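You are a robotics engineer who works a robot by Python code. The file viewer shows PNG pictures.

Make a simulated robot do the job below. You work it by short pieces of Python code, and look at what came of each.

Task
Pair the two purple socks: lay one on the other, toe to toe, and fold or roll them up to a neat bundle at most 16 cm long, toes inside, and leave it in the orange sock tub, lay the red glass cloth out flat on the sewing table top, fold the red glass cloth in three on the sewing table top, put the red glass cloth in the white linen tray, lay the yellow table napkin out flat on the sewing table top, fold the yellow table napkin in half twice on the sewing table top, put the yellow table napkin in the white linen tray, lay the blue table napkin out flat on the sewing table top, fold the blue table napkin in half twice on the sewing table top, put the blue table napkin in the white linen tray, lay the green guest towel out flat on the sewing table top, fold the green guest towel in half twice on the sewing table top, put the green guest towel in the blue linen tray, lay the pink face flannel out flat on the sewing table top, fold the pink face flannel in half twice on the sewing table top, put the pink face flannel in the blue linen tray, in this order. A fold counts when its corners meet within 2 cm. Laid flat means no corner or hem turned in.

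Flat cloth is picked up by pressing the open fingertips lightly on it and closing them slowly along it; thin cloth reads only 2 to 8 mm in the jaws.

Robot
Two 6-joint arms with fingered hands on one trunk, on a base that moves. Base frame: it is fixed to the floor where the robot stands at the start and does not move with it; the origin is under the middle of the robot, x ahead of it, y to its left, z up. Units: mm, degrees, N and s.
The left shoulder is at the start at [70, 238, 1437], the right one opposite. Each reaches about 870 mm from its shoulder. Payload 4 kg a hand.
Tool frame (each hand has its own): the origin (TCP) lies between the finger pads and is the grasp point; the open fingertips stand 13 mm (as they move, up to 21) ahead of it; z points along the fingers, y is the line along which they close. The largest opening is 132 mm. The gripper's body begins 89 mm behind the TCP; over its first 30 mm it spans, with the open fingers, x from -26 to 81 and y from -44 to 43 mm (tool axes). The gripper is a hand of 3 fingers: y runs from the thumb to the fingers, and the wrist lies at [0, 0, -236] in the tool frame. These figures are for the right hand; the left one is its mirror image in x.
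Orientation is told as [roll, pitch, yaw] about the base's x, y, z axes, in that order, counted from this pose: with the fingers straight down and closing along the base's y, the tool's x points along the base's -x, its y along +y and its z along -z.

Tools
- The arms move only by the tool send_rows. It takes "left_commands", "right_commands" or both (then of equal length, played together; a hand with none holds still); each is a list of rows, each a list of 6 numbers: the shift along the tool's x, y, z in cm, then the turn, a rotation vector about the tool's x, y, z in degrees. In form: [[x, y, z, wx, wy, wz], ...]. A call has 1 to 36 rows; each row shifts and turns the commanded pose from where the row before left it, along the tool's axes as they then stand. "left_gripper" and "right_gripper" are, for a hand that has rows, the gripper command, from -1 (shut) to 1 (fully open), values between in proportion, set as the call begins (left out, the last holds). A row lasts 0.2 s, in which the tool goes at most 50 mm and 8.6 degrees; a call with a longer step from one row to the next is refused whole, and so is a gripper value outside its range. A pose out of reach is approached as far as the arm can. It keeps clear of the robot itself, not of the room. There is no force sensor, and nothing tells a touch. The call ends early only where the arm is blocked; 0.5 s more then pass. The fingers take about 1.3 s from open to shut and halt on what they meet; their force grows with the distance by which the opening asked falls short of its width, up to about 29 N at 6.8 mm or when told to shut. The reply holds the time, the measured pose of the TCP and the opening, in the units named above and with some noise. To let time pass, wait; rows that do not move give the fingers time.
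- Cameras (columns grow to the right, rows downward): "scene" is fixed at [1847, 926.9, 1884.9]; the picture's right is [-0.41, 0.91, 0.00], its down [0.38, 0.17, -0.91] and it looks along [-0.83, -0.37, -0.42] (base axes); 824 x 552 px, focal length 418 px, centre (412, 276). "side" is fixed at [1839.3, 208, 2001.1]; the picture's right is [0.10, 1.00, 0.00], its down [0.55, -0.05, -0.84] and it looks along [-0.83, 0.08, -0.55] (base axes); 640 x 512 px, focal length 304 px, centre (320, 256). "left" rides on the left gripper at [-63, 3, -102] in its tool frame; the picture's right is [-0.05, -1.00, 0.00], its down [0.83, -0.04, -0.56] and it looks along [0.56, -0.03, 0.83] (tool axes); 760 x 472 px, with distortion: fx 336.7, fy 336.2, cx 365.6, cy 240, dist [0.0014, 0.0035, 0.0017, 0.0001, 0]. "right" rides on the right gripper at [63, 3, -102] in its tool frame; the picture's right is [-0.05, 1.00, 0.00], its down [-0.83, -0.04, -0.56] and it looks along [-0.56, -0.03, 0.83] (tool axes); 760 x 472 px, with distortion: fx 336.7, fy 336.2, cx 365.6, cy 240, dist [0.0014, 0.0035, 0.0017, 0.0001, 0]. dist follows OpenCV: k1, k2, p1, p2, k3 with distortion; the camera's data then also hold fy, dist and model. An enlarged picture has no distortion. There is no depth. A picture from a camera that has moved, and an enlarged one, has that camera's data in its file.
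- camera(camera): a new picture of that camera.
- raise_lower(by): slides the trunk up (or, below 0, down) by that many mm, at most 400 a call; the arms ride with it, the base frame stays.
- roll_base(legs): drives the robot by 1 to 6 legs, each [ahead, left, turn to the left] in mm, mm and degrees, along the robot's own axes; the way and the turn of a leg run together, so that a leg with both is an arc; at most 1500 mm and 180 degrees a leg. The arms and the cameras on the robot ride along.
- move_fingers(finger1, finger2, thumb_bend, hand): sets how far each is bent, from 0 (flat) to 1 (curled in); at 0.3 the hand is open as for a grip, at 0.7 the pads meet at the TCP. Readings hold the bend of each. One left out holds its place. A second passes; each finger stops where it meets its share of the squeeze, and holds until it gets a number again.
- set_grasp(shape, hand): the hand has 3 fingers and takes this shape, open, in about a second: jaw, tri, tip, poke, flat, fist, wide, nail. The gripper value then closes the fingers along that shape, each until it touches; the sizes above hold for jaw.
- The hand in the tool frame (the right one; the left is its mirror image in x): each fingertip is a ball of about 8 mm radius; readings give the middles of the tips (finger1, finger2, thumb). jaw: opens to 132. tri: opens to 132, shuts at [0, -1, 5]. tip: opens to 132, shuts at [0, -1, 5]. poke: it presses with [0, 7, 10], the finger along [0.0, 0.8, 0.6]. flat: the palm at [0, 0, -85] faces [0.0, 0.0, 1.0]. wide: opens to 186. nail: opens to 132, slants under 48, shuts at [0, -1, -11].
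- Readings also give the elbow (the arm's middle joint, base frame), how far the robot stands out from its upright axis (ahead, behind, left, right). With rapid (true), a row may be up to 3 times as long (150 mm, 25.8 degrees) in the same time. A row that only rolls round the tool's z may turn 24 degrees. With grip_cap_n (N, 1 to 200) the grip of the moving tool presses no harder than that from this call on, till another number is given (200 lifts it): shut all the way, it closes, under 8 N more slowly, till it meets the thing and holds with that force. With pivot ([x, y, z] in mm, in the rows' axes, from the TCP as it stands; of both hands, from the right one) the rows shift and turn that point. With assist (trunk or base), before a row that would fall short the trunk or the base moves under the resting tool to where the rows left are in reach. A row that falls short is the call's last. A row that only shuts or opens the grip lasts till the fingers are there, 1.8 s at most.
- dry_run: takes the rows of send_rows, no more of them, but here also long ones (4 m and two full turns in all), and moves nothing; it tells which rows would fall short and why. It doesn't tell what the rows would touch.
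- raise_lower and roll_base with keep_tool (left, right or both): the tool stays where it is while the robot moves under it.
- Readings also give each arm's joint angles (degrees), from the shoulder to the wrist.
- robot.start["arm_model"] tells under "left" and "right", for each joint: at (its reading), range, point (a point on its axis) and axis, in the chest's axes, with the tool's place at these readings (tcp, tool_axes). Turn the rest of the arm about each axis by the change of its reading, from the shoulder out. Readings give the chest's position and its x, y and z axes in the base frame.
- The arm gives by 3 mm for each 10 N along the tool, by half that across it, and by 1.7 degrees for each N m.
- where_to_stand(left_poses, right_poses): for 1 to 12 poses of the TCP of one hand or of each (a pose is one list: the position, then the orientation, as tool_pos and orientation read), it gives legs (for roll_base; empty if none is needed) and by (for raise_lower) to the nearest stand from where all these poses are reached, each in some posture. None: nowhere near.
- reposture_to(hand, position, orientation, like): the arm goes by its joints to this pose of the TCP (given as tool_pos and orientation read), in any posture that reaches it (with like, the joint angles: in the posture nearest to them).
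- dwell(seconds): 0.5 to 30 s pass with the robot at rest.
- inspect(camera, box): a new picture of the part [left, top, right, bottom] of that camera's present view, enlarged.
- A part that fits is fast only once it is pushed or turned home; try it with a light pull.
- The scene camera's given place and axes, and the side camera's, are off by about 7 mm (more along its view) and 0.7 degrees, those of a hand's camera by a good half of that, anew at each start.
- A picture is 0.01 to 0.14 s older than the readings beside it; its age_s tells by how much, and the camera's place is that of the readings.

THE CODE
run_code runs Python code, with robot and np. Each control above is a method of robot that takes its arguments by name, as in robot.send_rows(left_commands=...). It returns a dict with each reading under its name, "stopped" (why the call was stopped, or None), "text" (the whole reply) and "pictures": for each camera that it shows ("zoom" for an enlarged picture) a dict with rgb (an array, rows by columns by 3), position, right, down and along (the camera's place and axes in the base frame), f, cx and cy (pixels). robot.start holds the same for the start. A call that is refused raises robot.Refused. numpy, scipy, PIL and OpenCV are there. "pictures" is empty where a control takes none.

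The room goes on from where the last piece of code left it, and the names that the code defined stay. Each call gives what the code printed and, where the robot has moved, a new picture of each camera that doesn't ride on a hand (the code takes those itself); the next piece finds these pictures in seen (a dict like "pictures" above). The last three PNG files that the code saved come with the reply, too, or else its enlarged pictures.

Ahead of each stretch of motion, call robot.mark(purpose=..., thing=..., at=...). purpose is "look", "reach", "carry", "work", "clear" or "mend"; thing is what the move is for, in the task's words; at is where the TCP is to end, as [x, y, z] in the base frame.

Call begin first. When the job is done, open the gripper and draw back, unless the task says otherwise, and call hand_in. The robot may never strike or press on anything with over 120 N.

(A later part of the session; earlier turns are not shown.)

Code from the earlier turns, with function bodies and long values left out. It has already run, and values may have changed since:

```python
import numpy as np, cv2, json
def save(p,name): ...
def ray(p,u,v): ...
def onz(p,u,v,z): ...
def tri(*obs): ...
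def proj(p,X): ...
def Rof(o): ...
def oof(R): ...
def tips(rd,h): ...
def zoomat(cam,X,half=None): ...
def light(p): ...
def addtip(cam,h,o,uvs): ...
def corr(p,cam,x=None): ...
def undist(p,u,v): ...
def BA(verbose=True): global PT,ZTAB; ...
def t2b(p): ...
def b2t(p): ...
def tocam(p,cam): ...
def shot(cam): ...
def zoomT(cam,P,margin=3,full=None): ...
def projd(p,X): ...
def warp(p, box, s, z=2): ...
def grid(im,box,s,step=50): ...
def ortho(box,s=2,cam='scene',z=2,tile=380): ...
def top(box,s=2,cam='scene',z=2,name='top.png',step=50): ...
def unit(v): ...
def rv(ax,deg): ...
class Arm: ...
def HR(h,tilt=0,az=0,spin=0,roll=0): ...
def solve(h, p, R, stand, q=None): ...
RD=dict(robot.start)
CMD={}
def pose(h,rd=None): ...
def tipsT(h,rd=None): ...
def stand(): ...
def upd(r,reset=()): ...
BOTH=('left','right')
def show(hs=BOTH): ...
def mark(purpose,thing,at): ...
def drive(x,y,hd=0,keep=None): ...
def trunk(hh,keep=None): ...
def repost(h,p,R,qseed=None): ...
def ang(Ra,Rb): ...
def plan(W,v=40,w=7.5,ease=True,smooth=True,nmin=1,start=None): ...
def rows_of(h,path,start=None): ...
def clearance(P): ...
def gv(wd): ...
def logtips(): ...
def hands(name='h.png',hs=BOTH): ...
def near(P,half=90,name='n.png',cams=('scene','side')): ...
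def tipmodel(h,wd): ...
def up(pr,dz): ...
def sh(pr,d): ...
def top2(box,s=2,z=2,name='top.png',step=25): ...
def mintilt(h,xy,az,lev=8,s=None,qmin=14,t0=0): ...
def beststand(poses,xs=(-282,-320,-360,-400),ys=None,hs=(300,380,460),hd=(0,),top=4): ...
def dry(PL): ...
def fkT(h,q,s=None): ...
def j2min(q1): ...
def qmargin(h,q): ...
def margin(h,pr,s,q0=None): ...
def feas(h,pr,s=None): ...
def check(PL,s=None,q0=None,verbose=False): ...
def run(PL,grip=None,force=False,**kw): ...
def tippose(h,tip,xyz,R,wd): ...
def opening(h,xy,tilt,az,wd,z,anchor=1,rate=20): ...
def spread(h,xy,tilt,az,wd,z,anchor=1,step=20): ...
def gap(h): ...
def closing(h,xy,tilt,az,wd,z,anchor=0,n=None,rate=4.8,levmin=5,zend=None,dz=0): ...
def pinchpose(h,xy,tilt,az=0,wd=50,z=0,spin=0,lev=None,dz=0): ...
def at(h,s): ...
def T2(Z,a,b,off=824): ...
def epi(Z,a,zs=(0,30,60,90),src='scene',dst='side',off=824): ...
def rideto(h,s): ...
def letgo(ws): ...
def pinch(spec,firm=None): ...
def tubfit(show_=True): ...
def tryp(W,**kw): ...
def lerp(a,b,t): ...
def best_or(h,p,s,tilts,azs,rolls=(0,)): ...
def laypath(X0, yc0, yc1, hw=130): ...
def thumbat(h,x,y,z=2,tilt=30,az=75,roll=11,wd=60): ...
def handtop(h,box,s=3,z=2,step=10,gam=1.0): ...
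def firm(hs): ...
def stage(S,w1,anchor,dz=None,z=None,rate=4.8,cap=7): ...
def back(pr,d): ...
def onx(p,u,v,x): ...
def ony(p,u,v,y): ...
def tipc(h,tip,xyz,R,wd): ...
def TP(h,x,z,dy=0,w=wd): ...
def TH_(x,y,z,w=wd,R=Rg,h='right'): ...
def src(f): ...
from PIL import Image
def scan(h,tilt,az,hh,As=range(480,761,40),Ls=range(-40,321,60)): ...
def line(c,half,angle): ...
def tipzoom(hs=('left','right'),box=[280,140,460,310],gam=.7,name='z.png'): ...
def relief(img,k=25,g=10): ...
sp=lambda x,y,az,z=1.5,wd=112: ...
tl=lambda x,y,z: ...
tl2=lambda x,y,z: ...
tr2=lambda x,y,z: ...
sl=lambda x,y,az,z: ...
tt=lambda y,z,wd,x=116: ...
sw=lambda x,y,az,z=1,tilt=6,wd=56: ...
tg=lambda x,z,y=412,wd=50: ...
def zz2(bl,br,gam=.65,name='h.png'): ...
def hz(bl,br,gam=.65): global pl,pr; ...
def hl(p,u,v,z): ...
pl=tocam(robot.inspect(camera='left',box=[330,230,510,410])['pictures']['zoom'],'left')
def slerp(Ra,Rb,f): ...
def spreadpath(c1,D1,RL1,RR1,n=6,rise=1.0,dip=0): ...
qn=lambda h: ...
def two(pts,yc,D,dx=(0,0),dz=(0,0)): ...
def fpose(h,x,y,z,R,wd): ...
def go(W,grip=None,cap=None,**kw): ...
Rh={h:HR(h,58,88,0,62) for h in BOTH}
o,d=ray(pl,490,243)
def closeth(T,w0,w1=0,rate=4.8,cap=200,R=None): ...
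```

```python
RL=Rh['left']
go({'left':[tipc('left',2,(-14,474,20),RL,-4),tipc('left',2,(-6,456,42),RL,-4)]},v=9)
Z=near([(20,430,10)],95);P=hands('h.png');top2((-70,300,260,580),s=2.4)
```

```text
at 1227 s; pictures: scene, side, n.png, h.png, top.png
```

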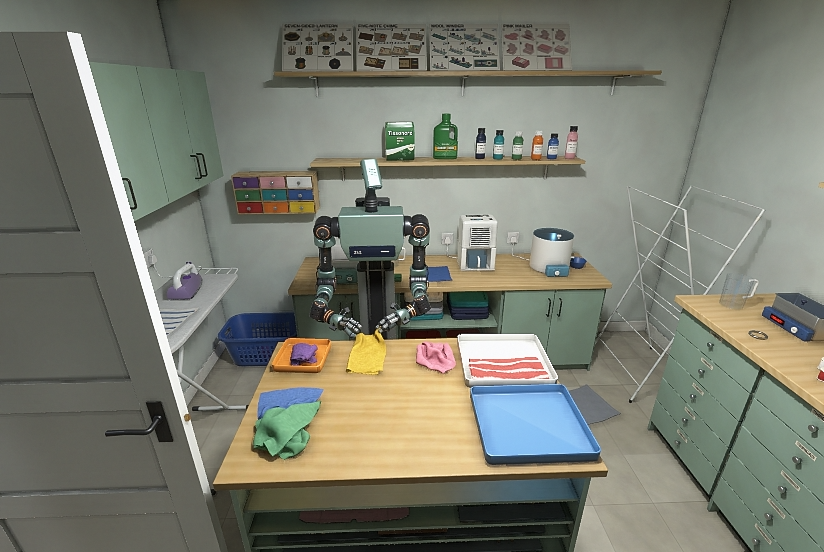

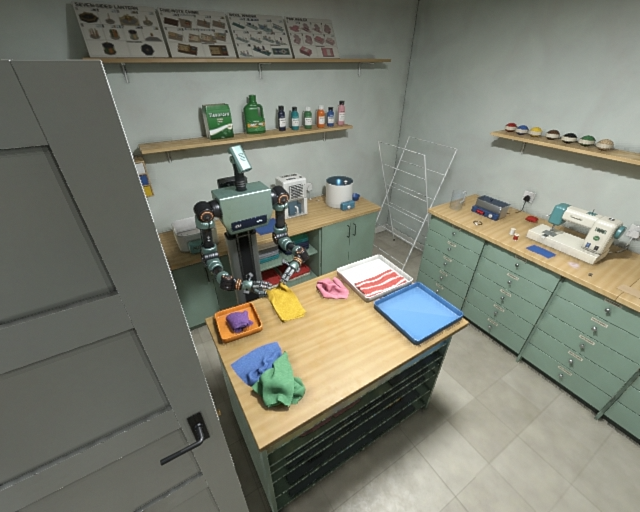

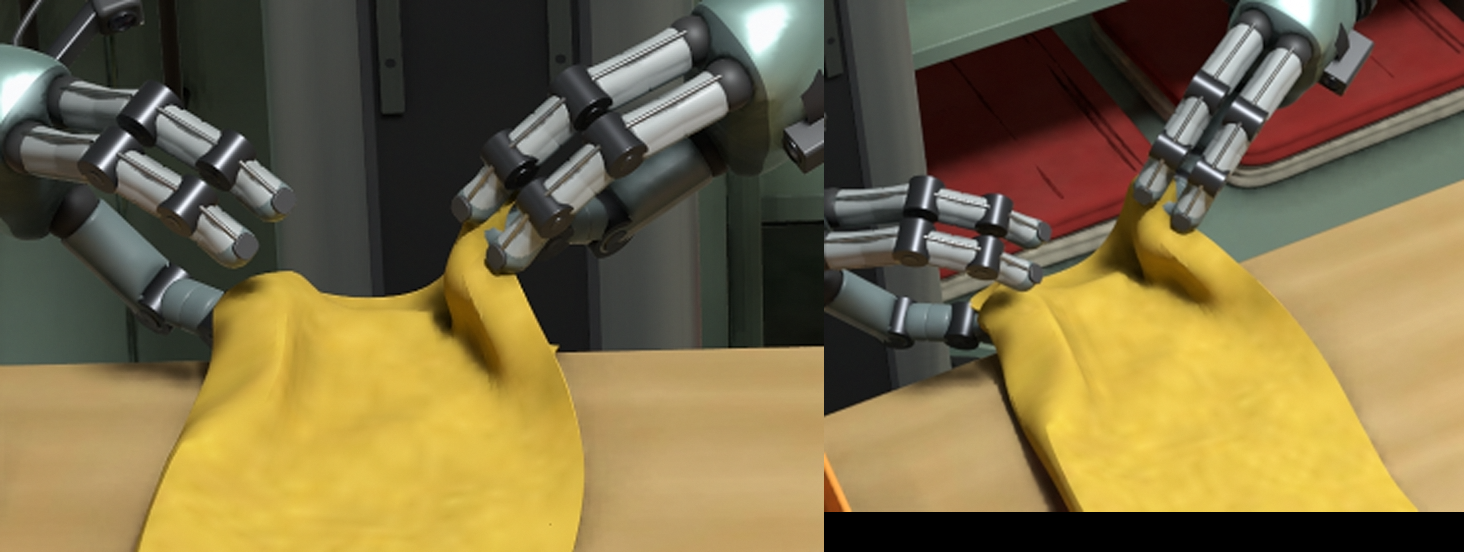

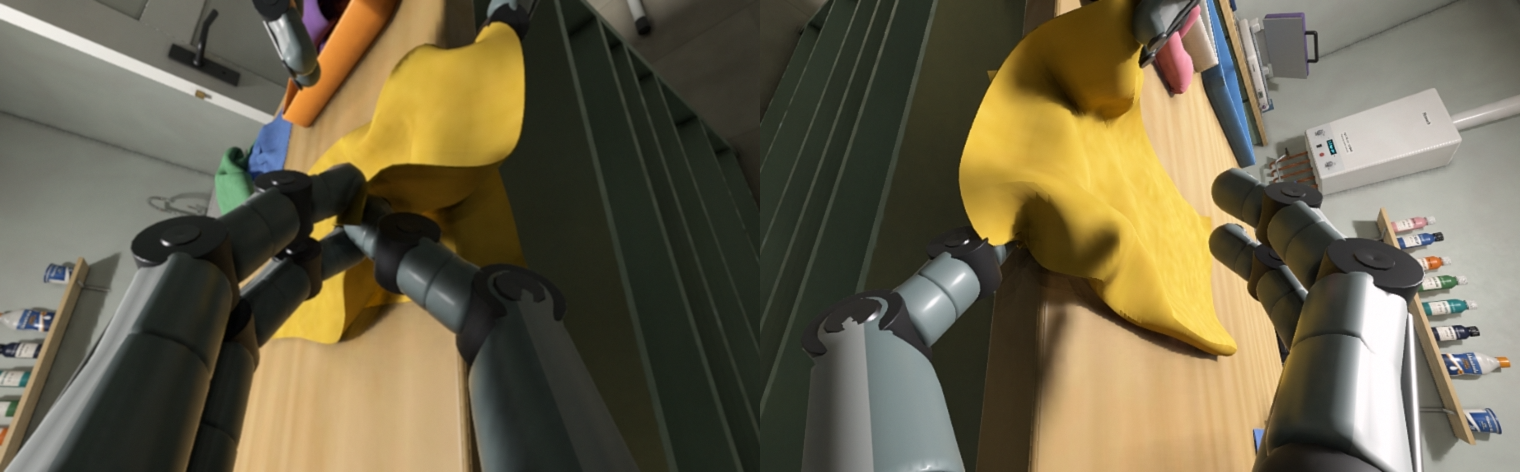

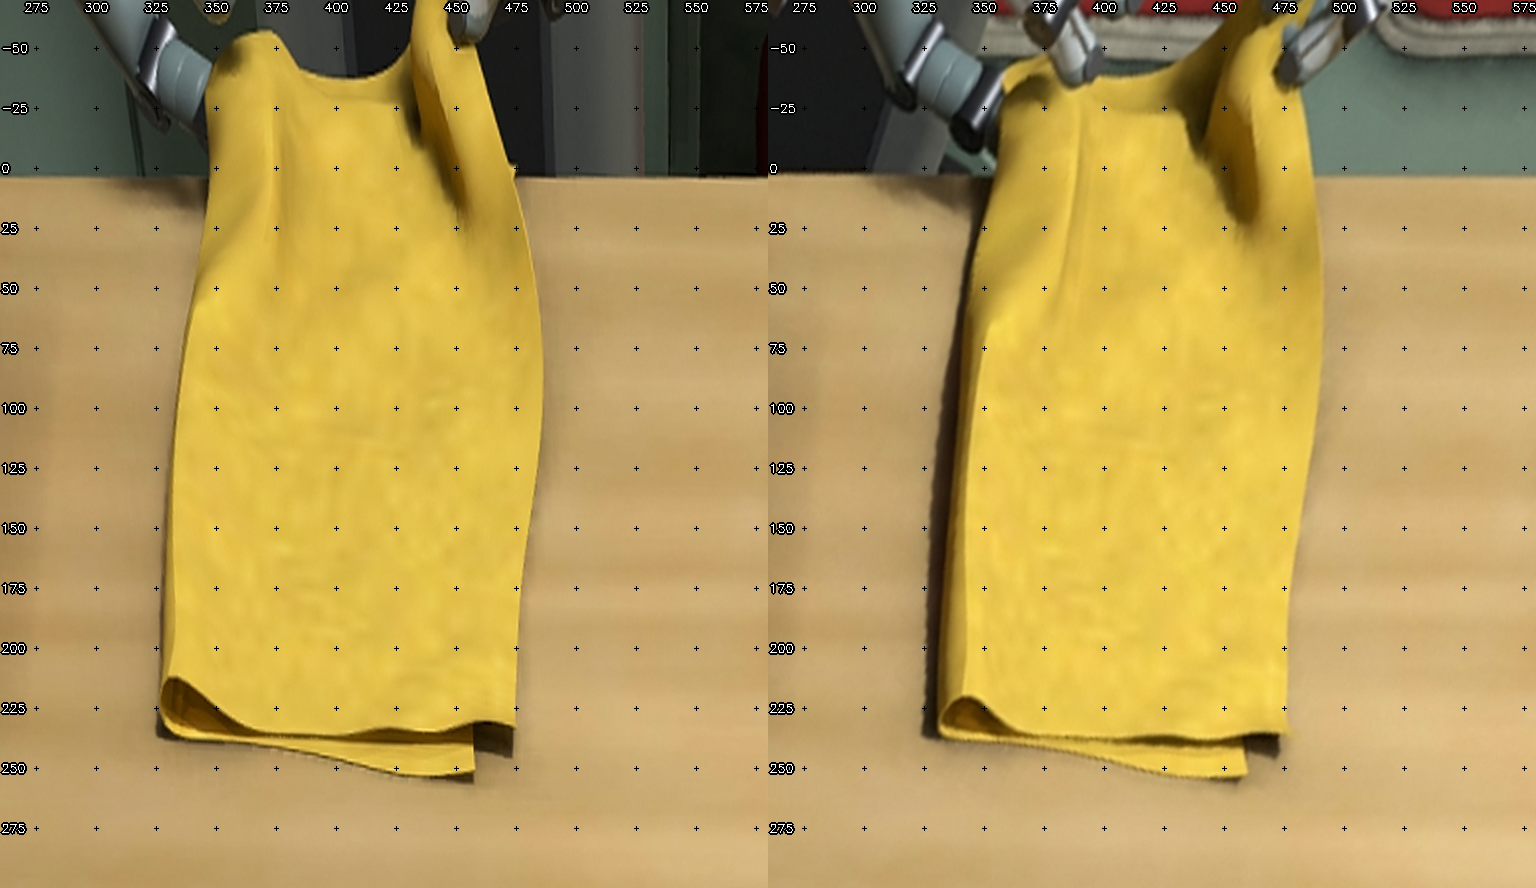

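```python
RR=Rh['right']
go({'right':[tipc('right',2,(-15,364,-22),RR,72),tipc('right',2,(-15,350,-38),RR,72),tipc('right',2,(-22,318,-38),RR,72)]},v=10)
go({'left':[tipc('left',2,(-14,452,20),RL,-4),tipc('left',2,(-20,452,3),RL,-4)]},v=8)
Z=near([(20,410,10)],95);P=hands('h.png');top2((-70,300,260,580),s=2.4)
```

```text
at 1231 s; pictures: scene, side, n.png, h.png, top.png
```

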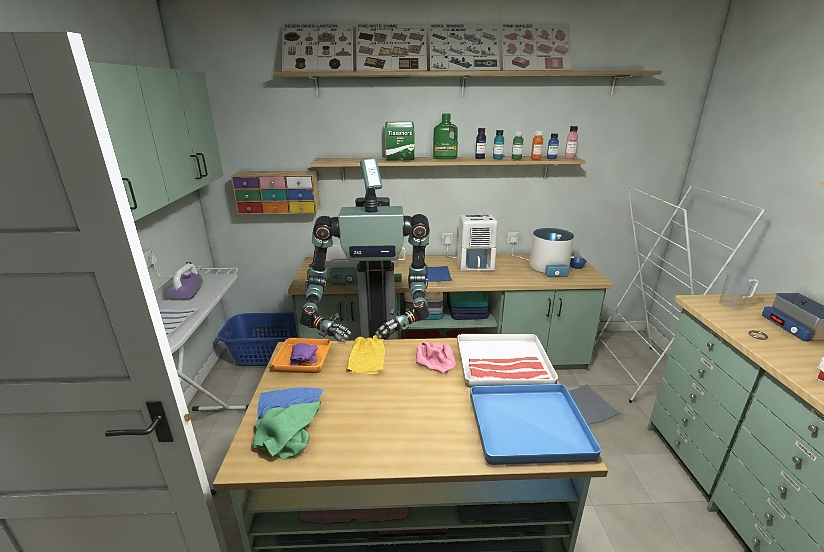

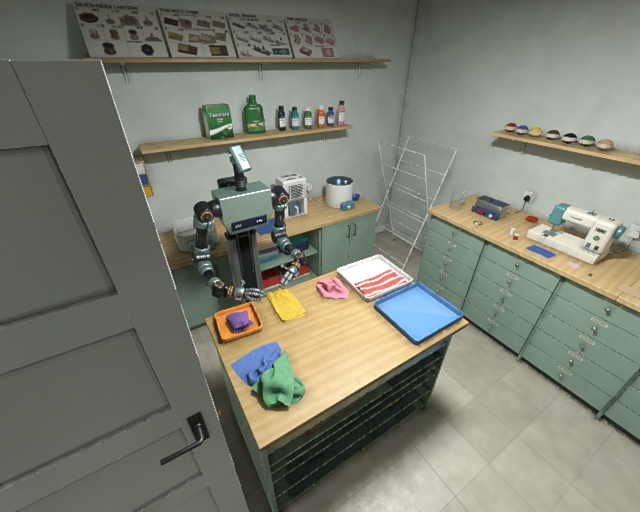

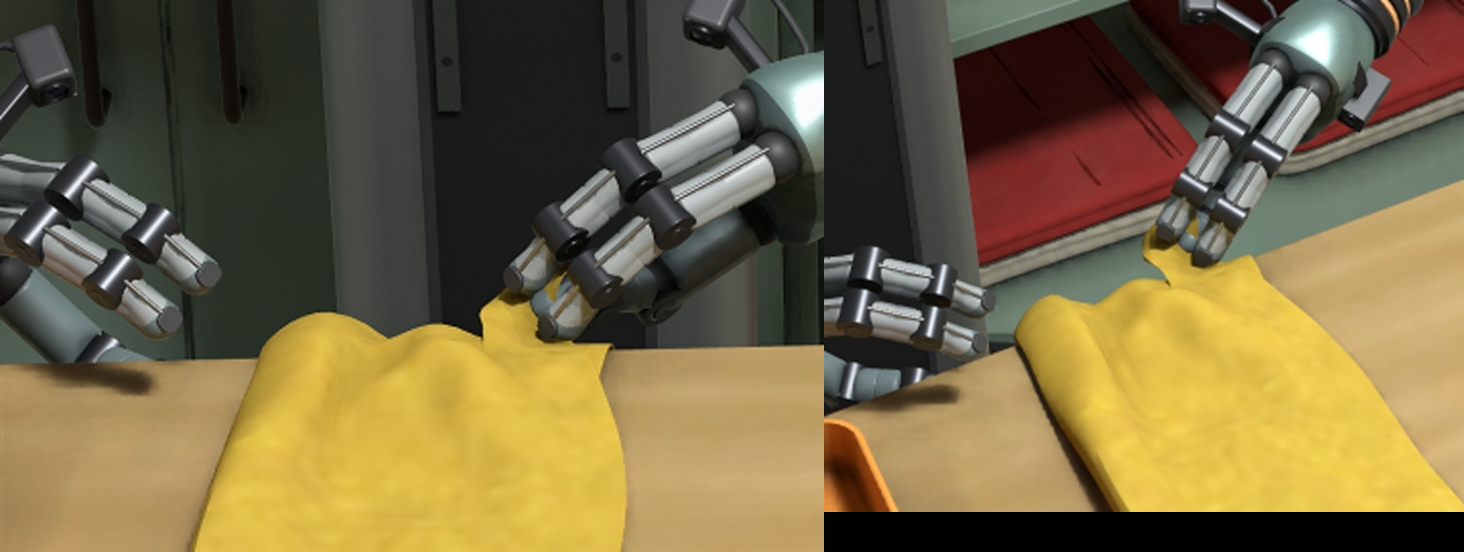

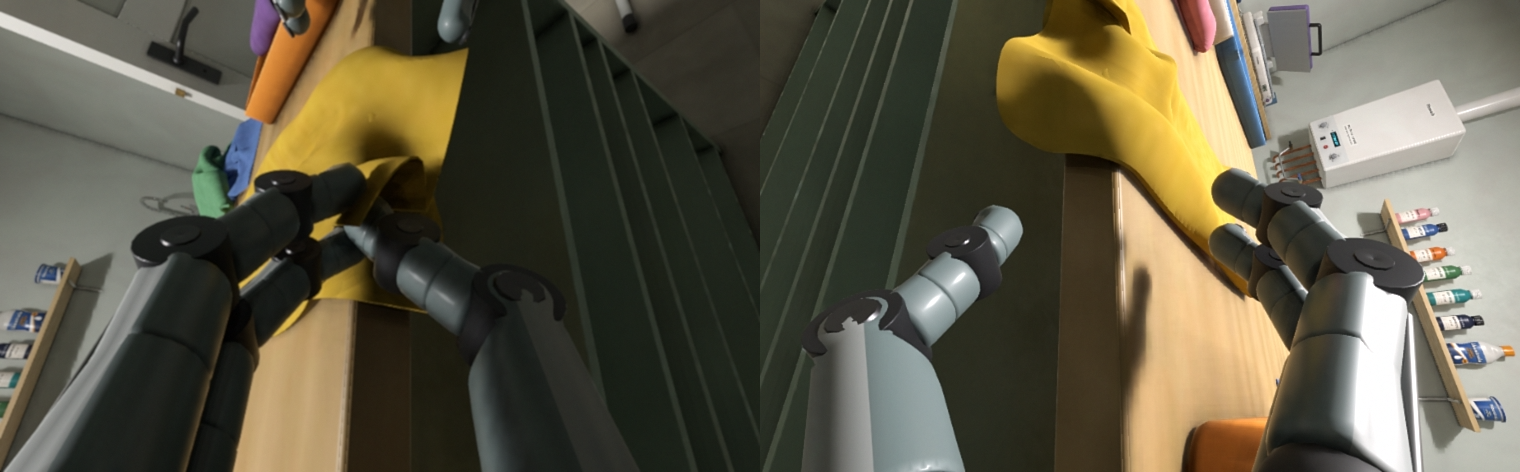

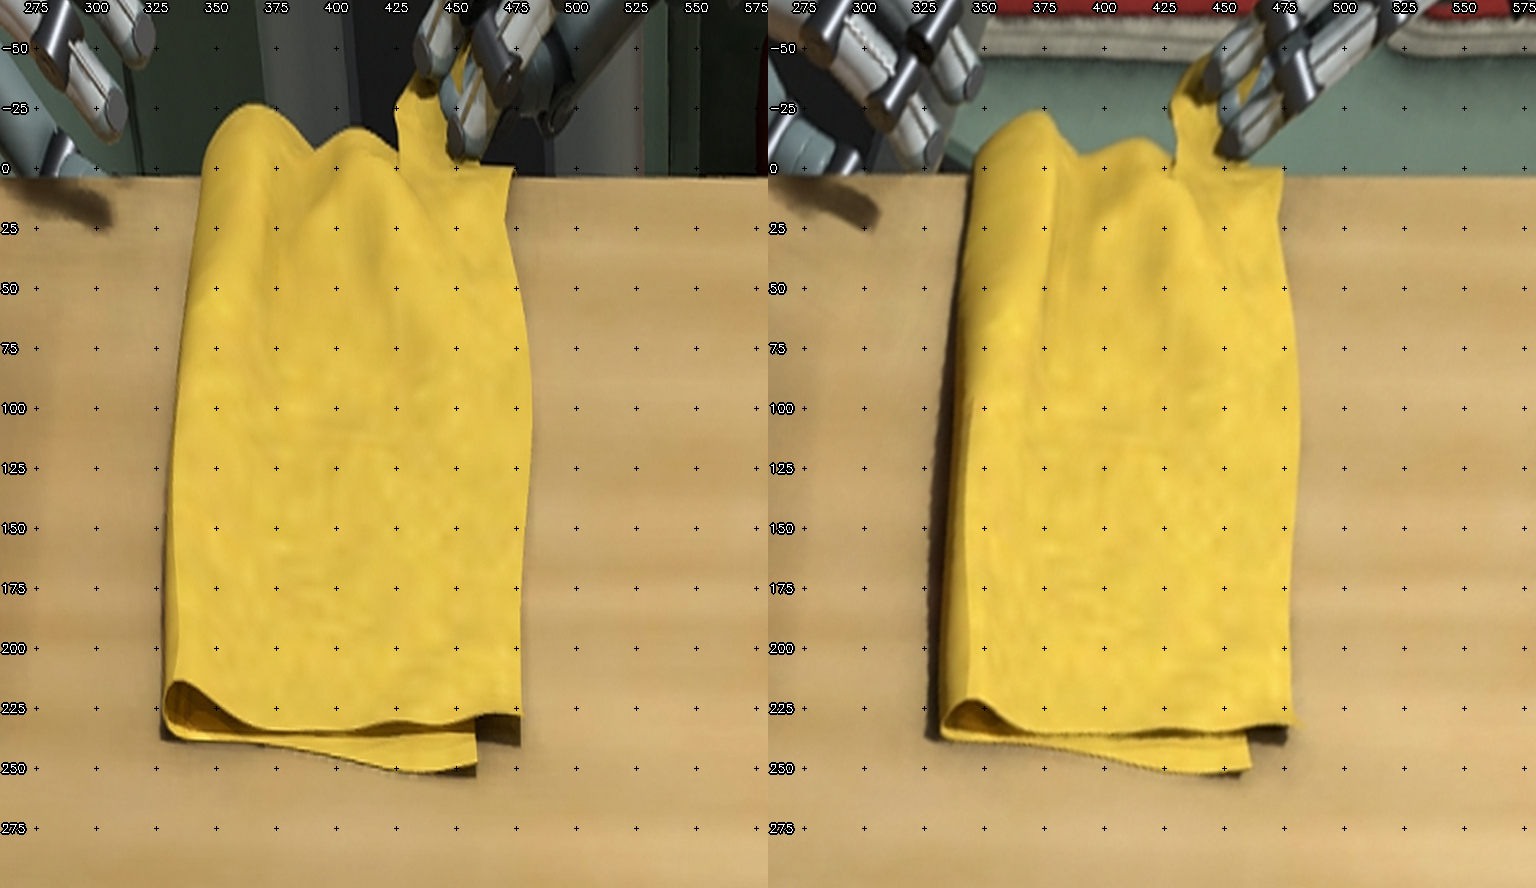

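```python
q0=qn('right')
def mg(h,p,c,s): return round(float(margin(h,(np.array(p,float),HR(h,*c)),s,qn(h))))
for sx in(-475,-430):
  s=(sx,430,0,402)
  for lat in(132,57):
    print('base',sx,'lat',lat)
    for tilt in(60,75):
        print(' start tilt',tilt,{az:[mg('right',(-15,430-lat,0),(tilt,az,sp_,0),s) for sp_ in(50,70,90)] for az in(60,70,80,90)})
    for tilt in(50,62):
        print(' end tilt',tilt,{az:[mg('right',(235,430-lat,25),(tilt,az,sp_,0),s) for sp_ in(-40,-55,-70)] for az in(70,80,90,100)})
```

```text
base -475 lat 132
 start tilt 60 {60: [20, 20, 20], 70: [24, 24, 24], 80: [21, 21, 21], 90: [18, 18, 18]}
 start tilt 75 {60: [26, 26, 26], 70: [15, 15, 15], 80: [6, 6, 6], 90: [-1, -1, -1]}
 end tilt 50 {70: [14, 14, 14], 80: [-25, -12, -9], 90: [-56, -54, -42], 100: [-57, -86, -73]}
 end tilt 62 {70: [5, 5, 5], 80: [-21, -41, -41], 90: [-62, -77, -77], 100: [-102, -87, -115]}
base -475 lat 57
 start tilt 60 {60: [17, 17, 17], 70: [23, 23, 23], 80: [21, 21, 21], 90: [18, 18, 18]}
 start tilt 75 {60: [24, 24, 24], 70: [15, 15, 15], 80: [6, 6, 6], 90: [-1, -1, -1]}
 end tilt 50 {70: [15, 15, 15], 80: [-20, -7, -2], 90: [-48, -46, -34], 100: [-59, -77, -55]}
 end tilt 62 {70: [11, 11, 11], 80: [-30, -30, -17], 90: [-45, -63, -62], 100: [-84, -64, -98]}
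base -430 lat 132
 start tilt 60 {60: [16, 16, 16], 70: [19, 19, 19], 80: [21, 21, 21], 90: [18, 18, 18]}
 start tilt 75 {60: [22, 22, 22], 70: [15, 15, 15], 80: [6, 6, 6], 90: [-1, -1, -1]}
 end tilt 50 {70: [29, 29, 29], 80: [19, 19, 19], 90: [-11, -10, -11], 100: [-43, -41, -30]}
 end tilt 62 {70: [24, 24, 24], 80: [12, 12, 12], 90: [-13, -34, -21], 100: [-51, -71, -68]}
base -430 lat 57
 start tilt 60 {60: [15, 15, 15], 70: [18, 18, 18], 80: [21, 21, 21], 90: [18, 18, 18]}
 start tilt 75 {60: [20, 20, 20], 70: [15, 15, 15], 80: [6, 6, 6], 90: [-1, -1, -1]}
 end tilt 50 {70: [27, 27, 27], 80: [21, 21, 21], 90: [0, 0, 0], 100: [-36, -33, -23]}
 end tilt 62 {70: [24, 24, 24], 80: [16, 16, 16], 90: [-24, -24, -11], 100: [-35, -57, -53]}
at 1231 s; pictures: none, as the robot has not moved
```

```python
pL,RL=CMD['left'];pR,RR=CMD['right']
RL1=HR('left',52,66,0,10);RR1=HR('right',100,56,0,0)
W={'left':[(np.array([0,456,60.]),slerp(RL,RL1,.2)),(np.array([50,462,170.]),slerp(RL,RL1,.6)),(np.array([130,470,320.]),slerp(RL,RL1,.9)),(np.array([200,478,446.]),RL1)],
   'right':[(pR+[-30,-12,2],RR),(pR+[-32,-25,60],slerp(RR,RR1,.3)),(np.array([0,295,140.]),slerp(RR,RR1,.7)),(np.array([60,310,185.]),RR1)]}
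mark('mend','yellow table napkin',W['left'][-1][0])
go(W,grip={'left':0,'right':30},cap=16,v=[18,28,32,28])
upd(robot.dwell(seconds=1),BOTH)
show(BOTH);print(gap('left'))
Z=near([(159,431,185),(200,478,452),(180,500,50)],110);P=hands('h.png')
```

```text
left tcp [200.4 478.  446. ] err [0. 0. 0.] ang 0.0 w 0.2 tipz [445.1 426.1 434.8] q [  73.   -3.   76.   42. -107.   50.]
right tcp [ 59.2 311.3 182.6] err [0. 0. 0.] ang 0.0 w 29.2 tipz [188.1 163.9 175.1] q [ -2.  15. 107. 106. -50.  10.]
stand [-473.6  419.3    0.4  401.9] t 1236.5
[8.2 2.1]
at 1238 s; pictures: scene, side, n.png, h.png
```

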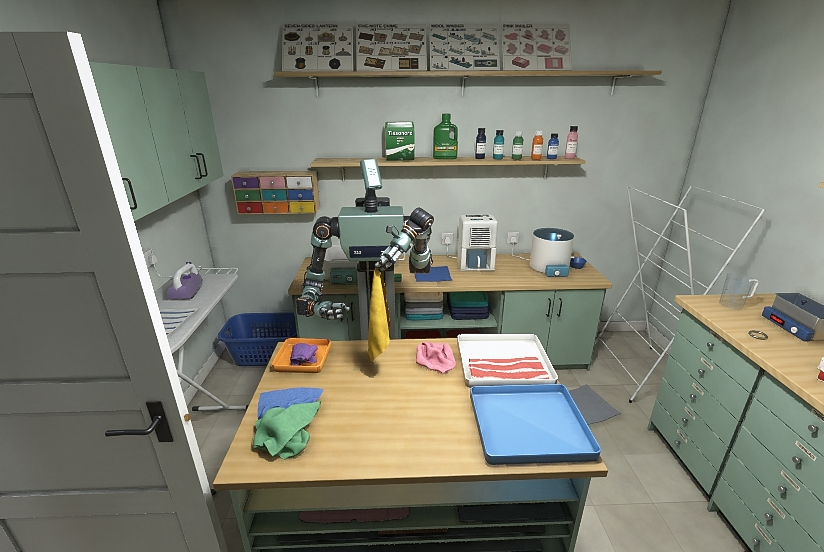

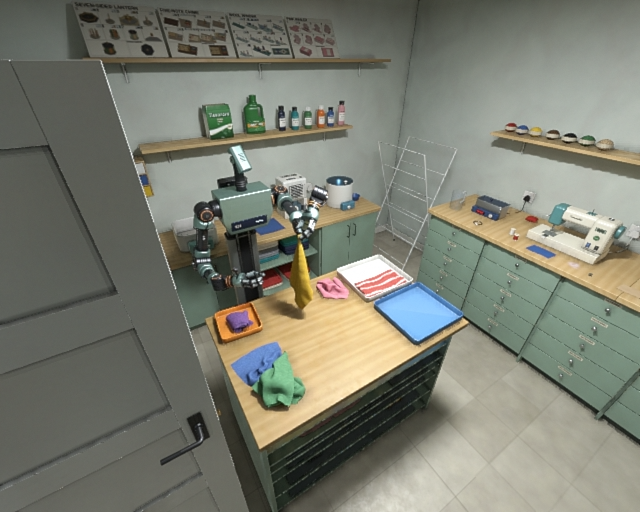

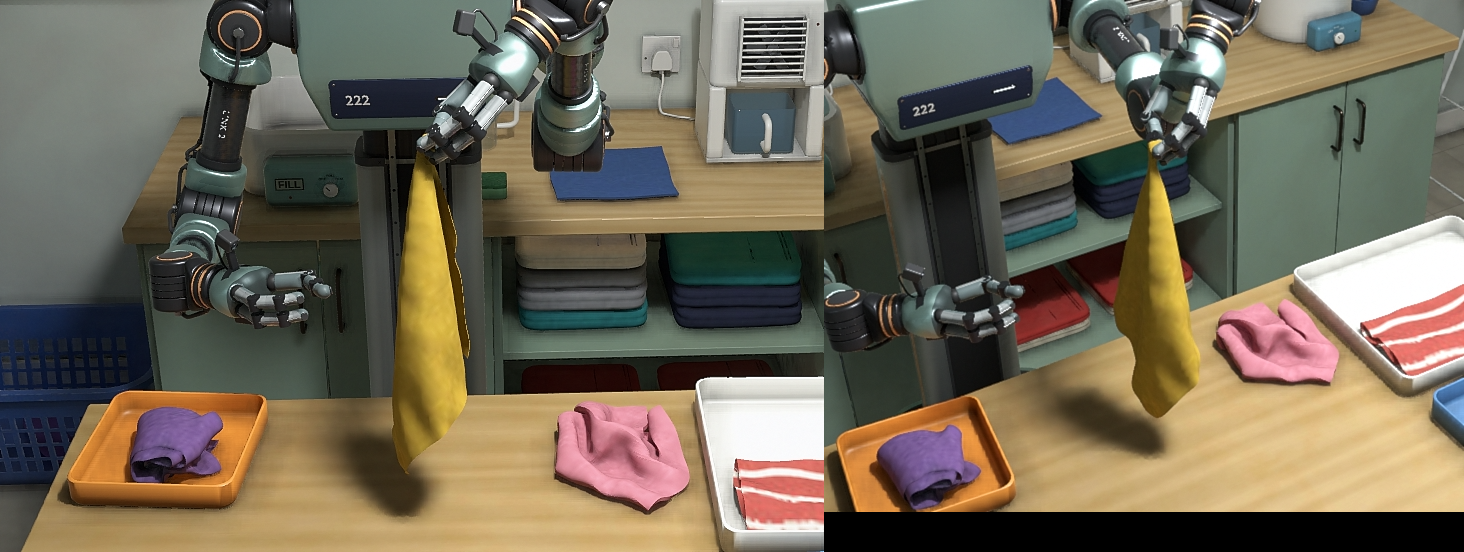

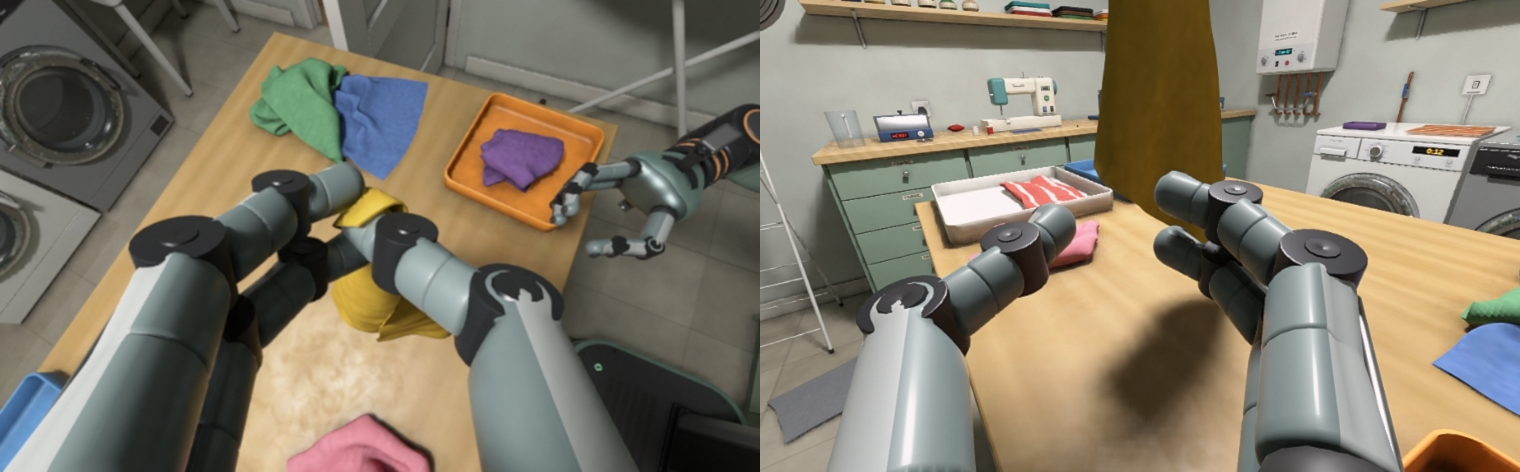

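```python
hz([300,200,500,380],[290,60,510,300],gam=.5)
Z=near([(170,480,170)],75)
```

```text
at 1241 s; pictures: h.png, n.png
```

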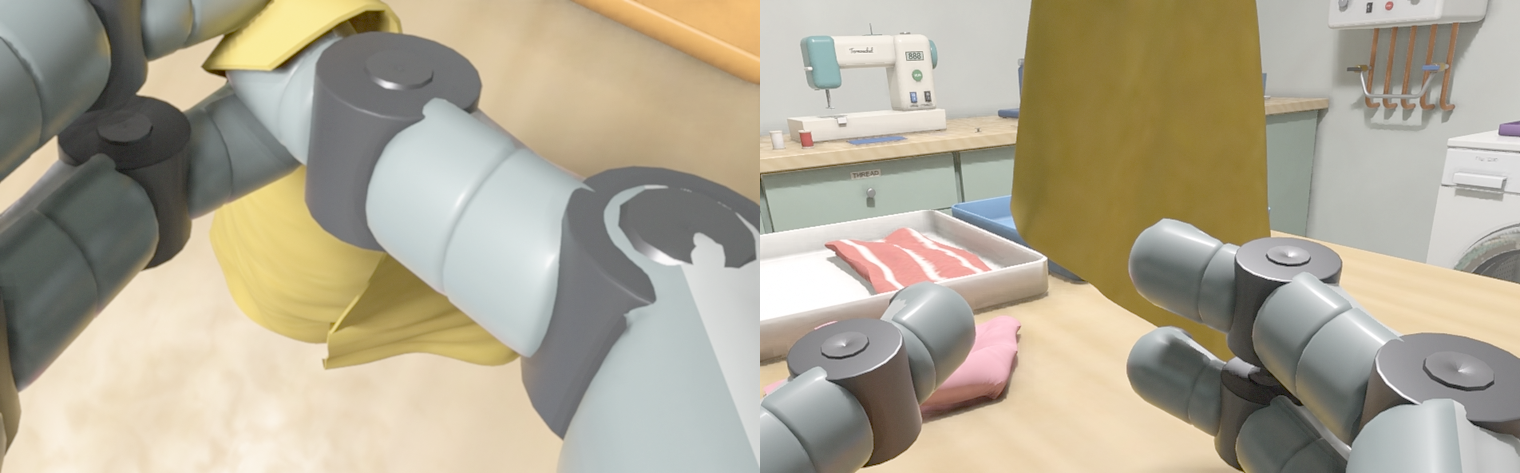

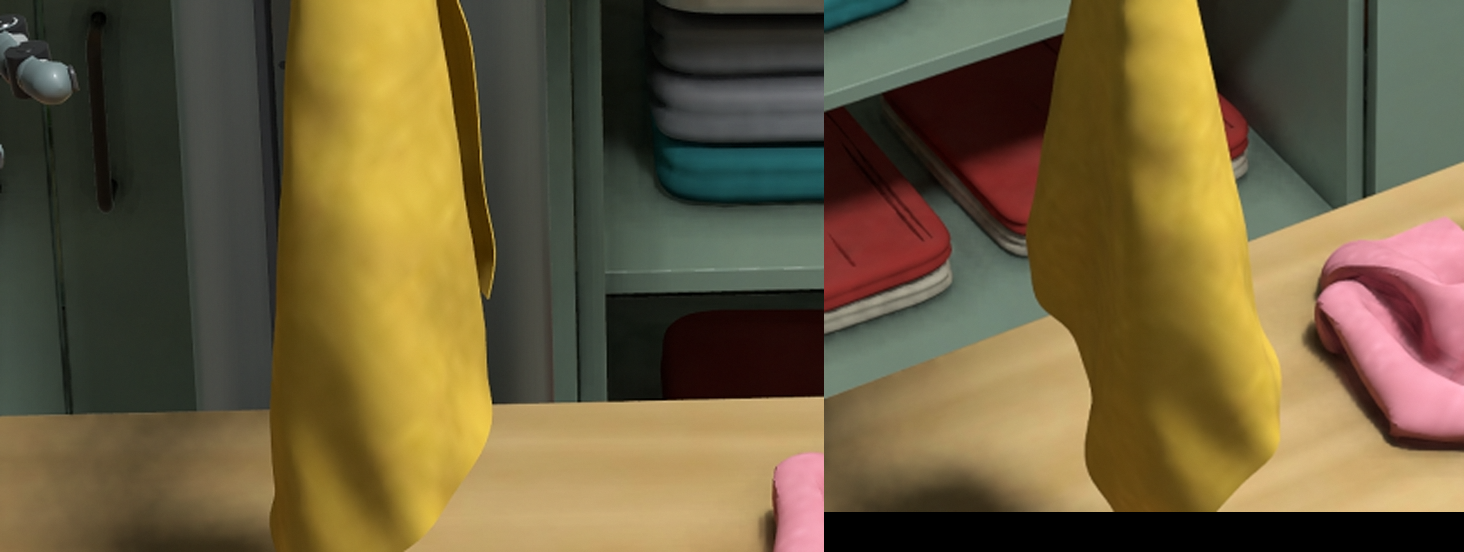

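```python
print(tri((pl,326,367),(Z['scene'],487,298)))
for u,v in((520,357),(430,352)):
    o,d=ray(pl,u,v);print((o+d*(165-o[2])/d[2]).round(0))
s=stand()
for y in(480,540):
  for tilt in(50,70,90):
    print(y,tilt,{az:[mg('left',(190,y,440),(tilt,az,sp_,0),s) for sp_ in(0,-50)] for az in(30,10,-10,-30,-50)})
for y in(450,520):
    print('R',y,{az:mg('right',(130,y,185),(104,az,0,0),s) for az in(10,20,30,45,56)})
```

```text
(array([205.8, 506.3, 178.3]), [0.6, 0.6])
[137. 468. 165.]
[171. 483. 165.]
480 50 {30: [4, 4], 10: [-35, -35], -10: [-130, -131], -30: [-172, -172], -50: [-150, -143]}
480 70 {30: [7, 7], 10: [-109, -109], -10: [-279, -279], -30: [-319, -319], -50: [-254, -246]}
480 90 {30: [-1, -1], 10: [-136, -136], -10: [-289, -289], -30: [-305, -305], -50: [-266, -279]}
540 50 {30: [3, 3], 10: [3, 3], -10: [-39, -39], -30: [-96, -96], -50: [-95, -92]}
540 70 {30: [22, 22], 10: [-4, -4], -10: [-143, -143], -30: [-223, -223], -50: [-196, -194]}
540 90 {30: [18, 18], 10: [-21, -21], -10: [-175, -175], -30: [-241, -241], -50: [-216, -227]}
R 450 {10: -156, 20: -118, 30: -72, 45: -18, 56: -6}
R 520 {10: -224, 20: -191, 30: -150, 45: -77, 56: -26}
at 1241 s; pictures: none, as the robot has not moved
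```

```python
s=stand()
for az in(45,35,28):
    print(az,{sp_:[mg('left',(190,480,440),(t,az,sp_,0),s) for t in(60,70)] for sp_ in(-70,-85,-100,-115)})
print(RD['left_joint angles'])
```

```text
45 {-70: [13, 23], -85: [13, 15], -100: [-1, 0], -115: [-54, -52]}
35 {-70: [12, 16], -85: [11, 12], -100: [-14, -11], -115: [-67, -63]}
28 {-70: [7, 3], -85: [7, 3], -100: [-19, -13], -115: [-72, -65]}
[72.7, -2.9, 0.0, 75.9, 42.4, -106.8, 49.8]
at 1241 s; pictures: none, as the robot has not moved
```

```python
mark('mend','yellow table napkin',[190,478,446])
go({'left':[(np.array([195,478,446.]),HR('left',58,52,-40,5)),(np.array([190,478,446.]),HR('left',64,35,-86,0))]},w=7.5)
upd(robot.dwell(seconds=1),BOTH)
show(['left']);print(gap('left'))
Z=near([(159,431,185),(200,478,452),(180,500,50)],110);P=hands('h.png')
```

```text
left tcp [188.7 478.6 445.6] err [0. 0. 0.] ang 0.0 w 0.2 tipz [429.3 435.  436.8] q [  59.  -12.  101.   20. -100.  162.]
stand [-473.9  419.1    0.4  401.9] t 1246.3
[8.1 1.2]
at 1247 s; pictures: scene, side, n.png, h.png
```

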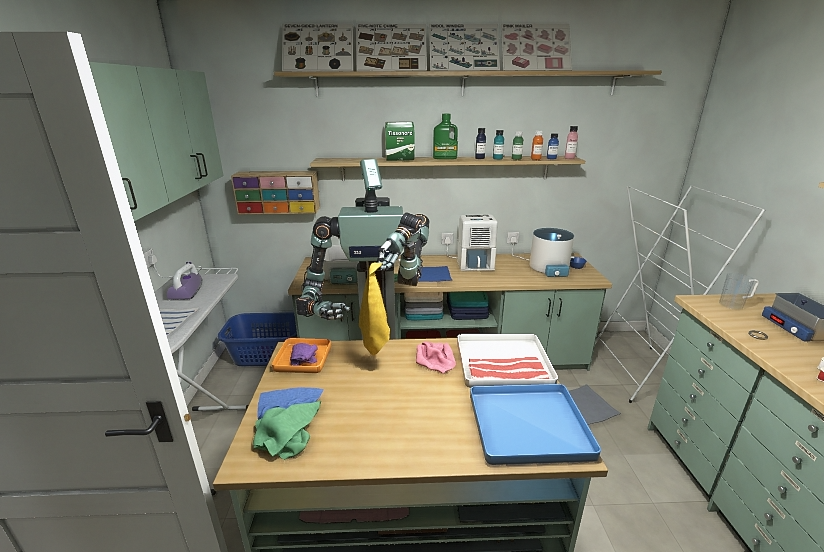

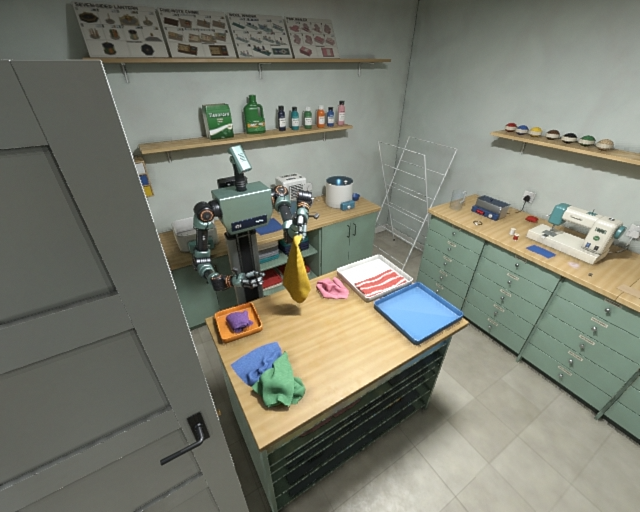

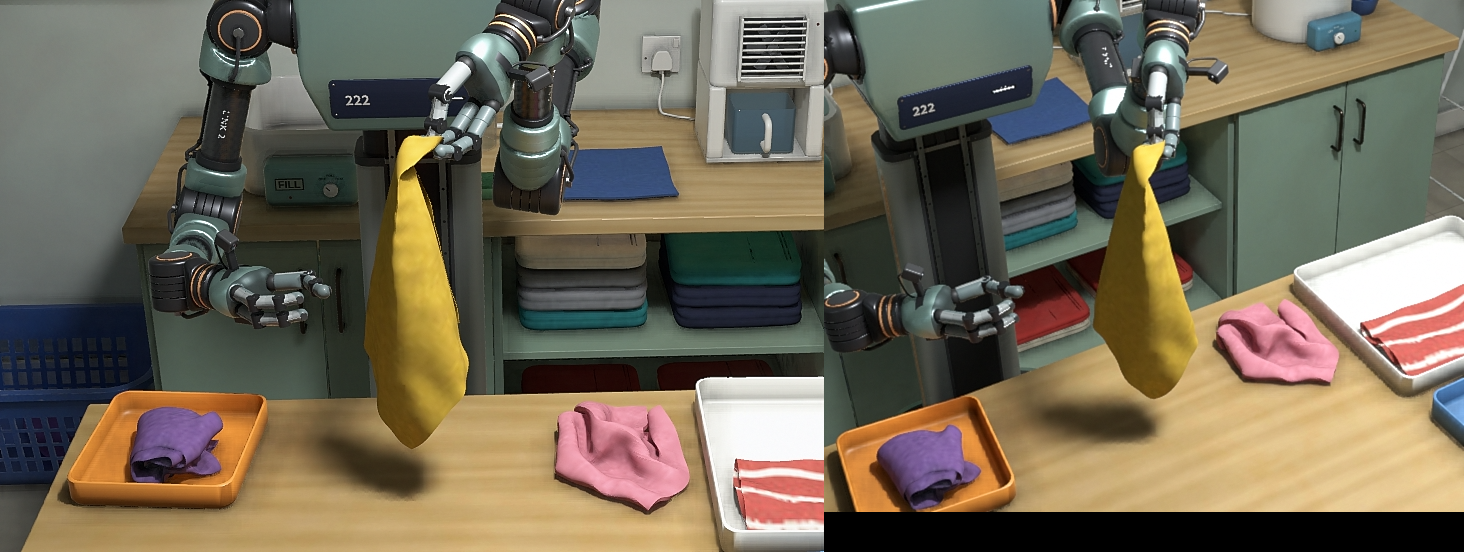

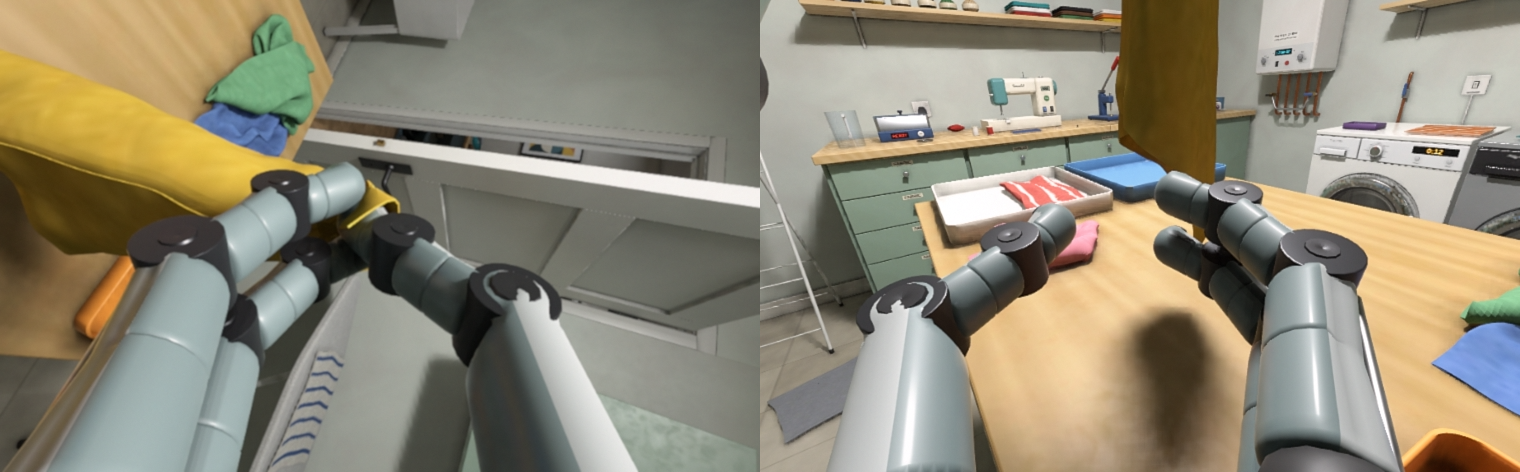

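```python
print(T2(Z,(415,448),(1156,398)))
s=stand()
print([mg('left',(190,478,z),(t,40,-70,0),s) for z in(500,520) for t in(64,75)],[mg('right',(x,y,140),(90,78,165,0),s) for x,y in((170,370),(195,450))])
W={'left':[(np.array([190,478,480.]),HR('left',68,38,-80,0)),(np.array([186,478,505.]),HR('left',72,40,-76,0)),(np.array([184,478,520.]),HR('left',75,40,-72,0))],
   'right':[(np.array([95,325,175.]),HR('right',96,64,55,0)),(np.array([135,345,158.]),HR('right',93,72,110,0)),(np.array([172,365,142.]),HR('right',90,78,165,0))]}
mark('mend','yellow table napkin',W['right'][-1][0])
go(W,grip={'right':28},w=8.3)
show(BOTH)
Z=near([(195,450,150)],70);P=hands('h.png')
```

```text
(array([224.7, 444.6,  72.7]), [0.6, 0.6])
[14, 24, 13, 23] [9, 4]
left tcp [185.1 477.8 521.2] err [ 1.1 -0.2  1.2] ang 0.8 w 0.2 tipz [508.6 507.6 513.2] q [ 64.  -7. 101.  32. -94. 152.]
right tcp [170.5 364.1 142.4] err [-1.5 -0.9  0.4] ang 0.1 w 27.9 tipz [128.5 151.4 128.2] q [  35.    6.   57.   94.  -81. -162.]
stand [-472.9  419.4    0.4  401.9] t 1252.0
at 1252 s; pictures: scene, side, n.png, h.png
```

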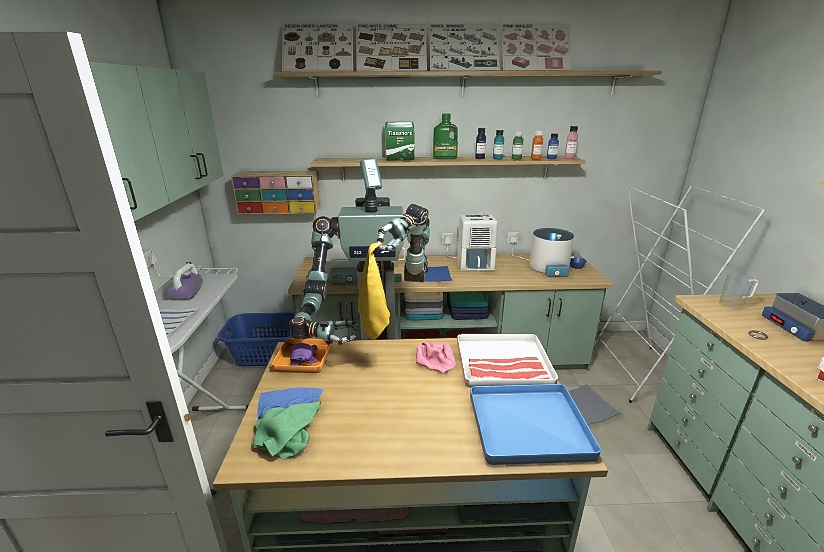

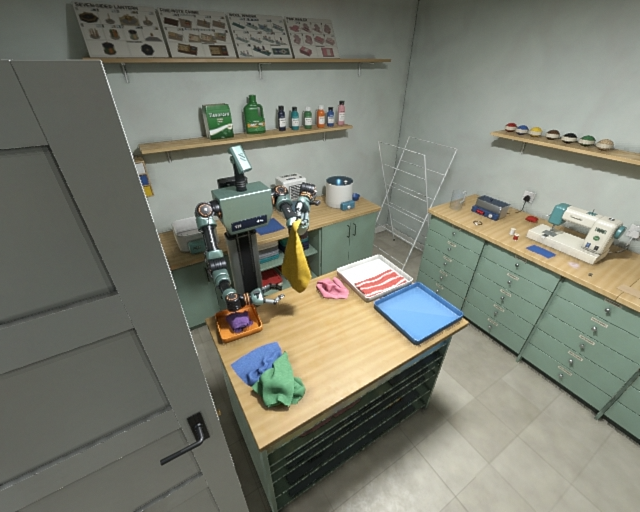

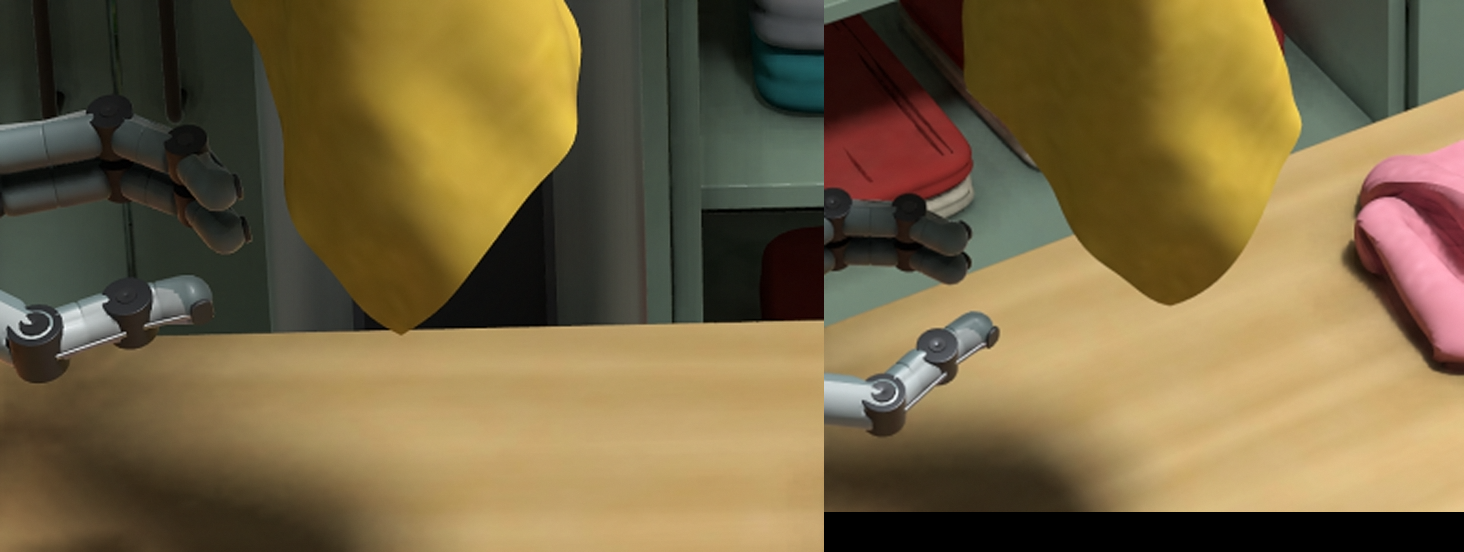

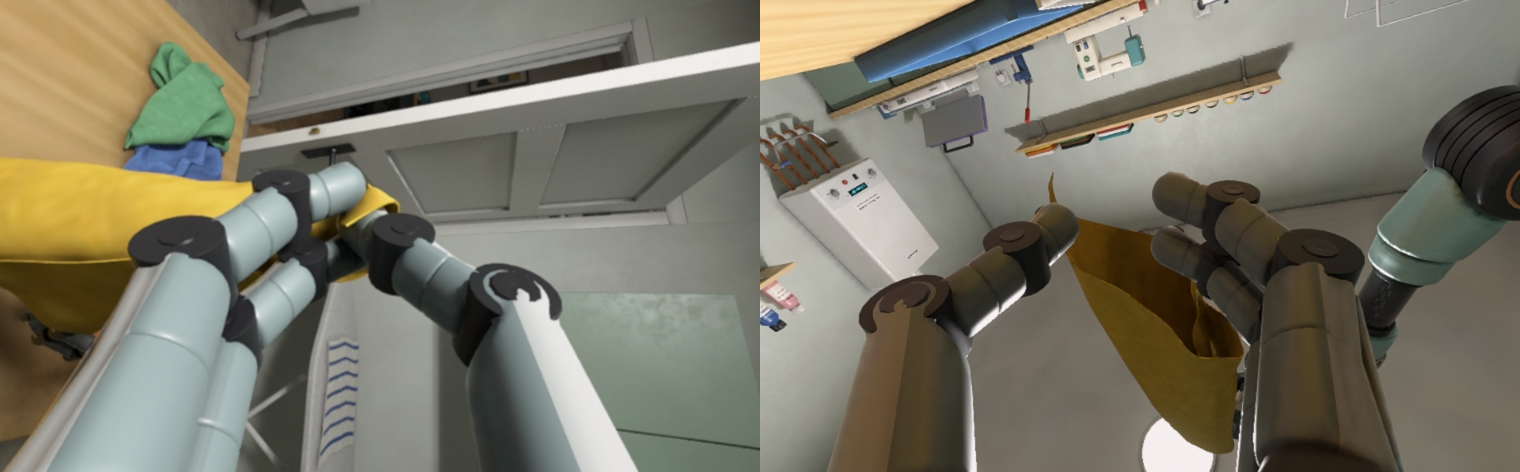

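```python
B,e=tri((Z['scene'],402,334),(Z['side'],1170-824,305),(P['right'],292,172));print(B.round(1),e)
print(T2(Z,(298,226),(1073,243)),T2(Z,(574,147),(1301,133)))
Rb=HR('right',90,78,165,0);zb=Rb[:,2]
sh=np.array([-32,0,0.]);Bt=B+sh
G=Bt+[0,0,12]-4.5*zb
pL,RL=CMD['left']
go({'left':[(pL+sh,RL)],'right':[(G-32*zb,Rb)]},v=14)
upd(robot.dwell(seconds=.5),BOTH)
Z=near([Bt],45);pr=tocam(robot.inspect(camera='right',box=[260,110,460,310])['pictures']['zoom'],'right')
Image.fromarray(np.clip(255*(pr['rgb']/255.)**.6,0,255).astype('uint8')).save('h.png');print(proj(pr,Bt))
```

```text
[230.8 443.  144.7] [1.3, 1.2, 2.3]
(array([207.2, 407.6, 178.4]), [1.4, 1.4]) (array([239.4, 505.8, 224.3]), [1.2, 1.2])
[348.7 112.4]
at 1255 s; pictures: scene, side, n.png, h.png
```

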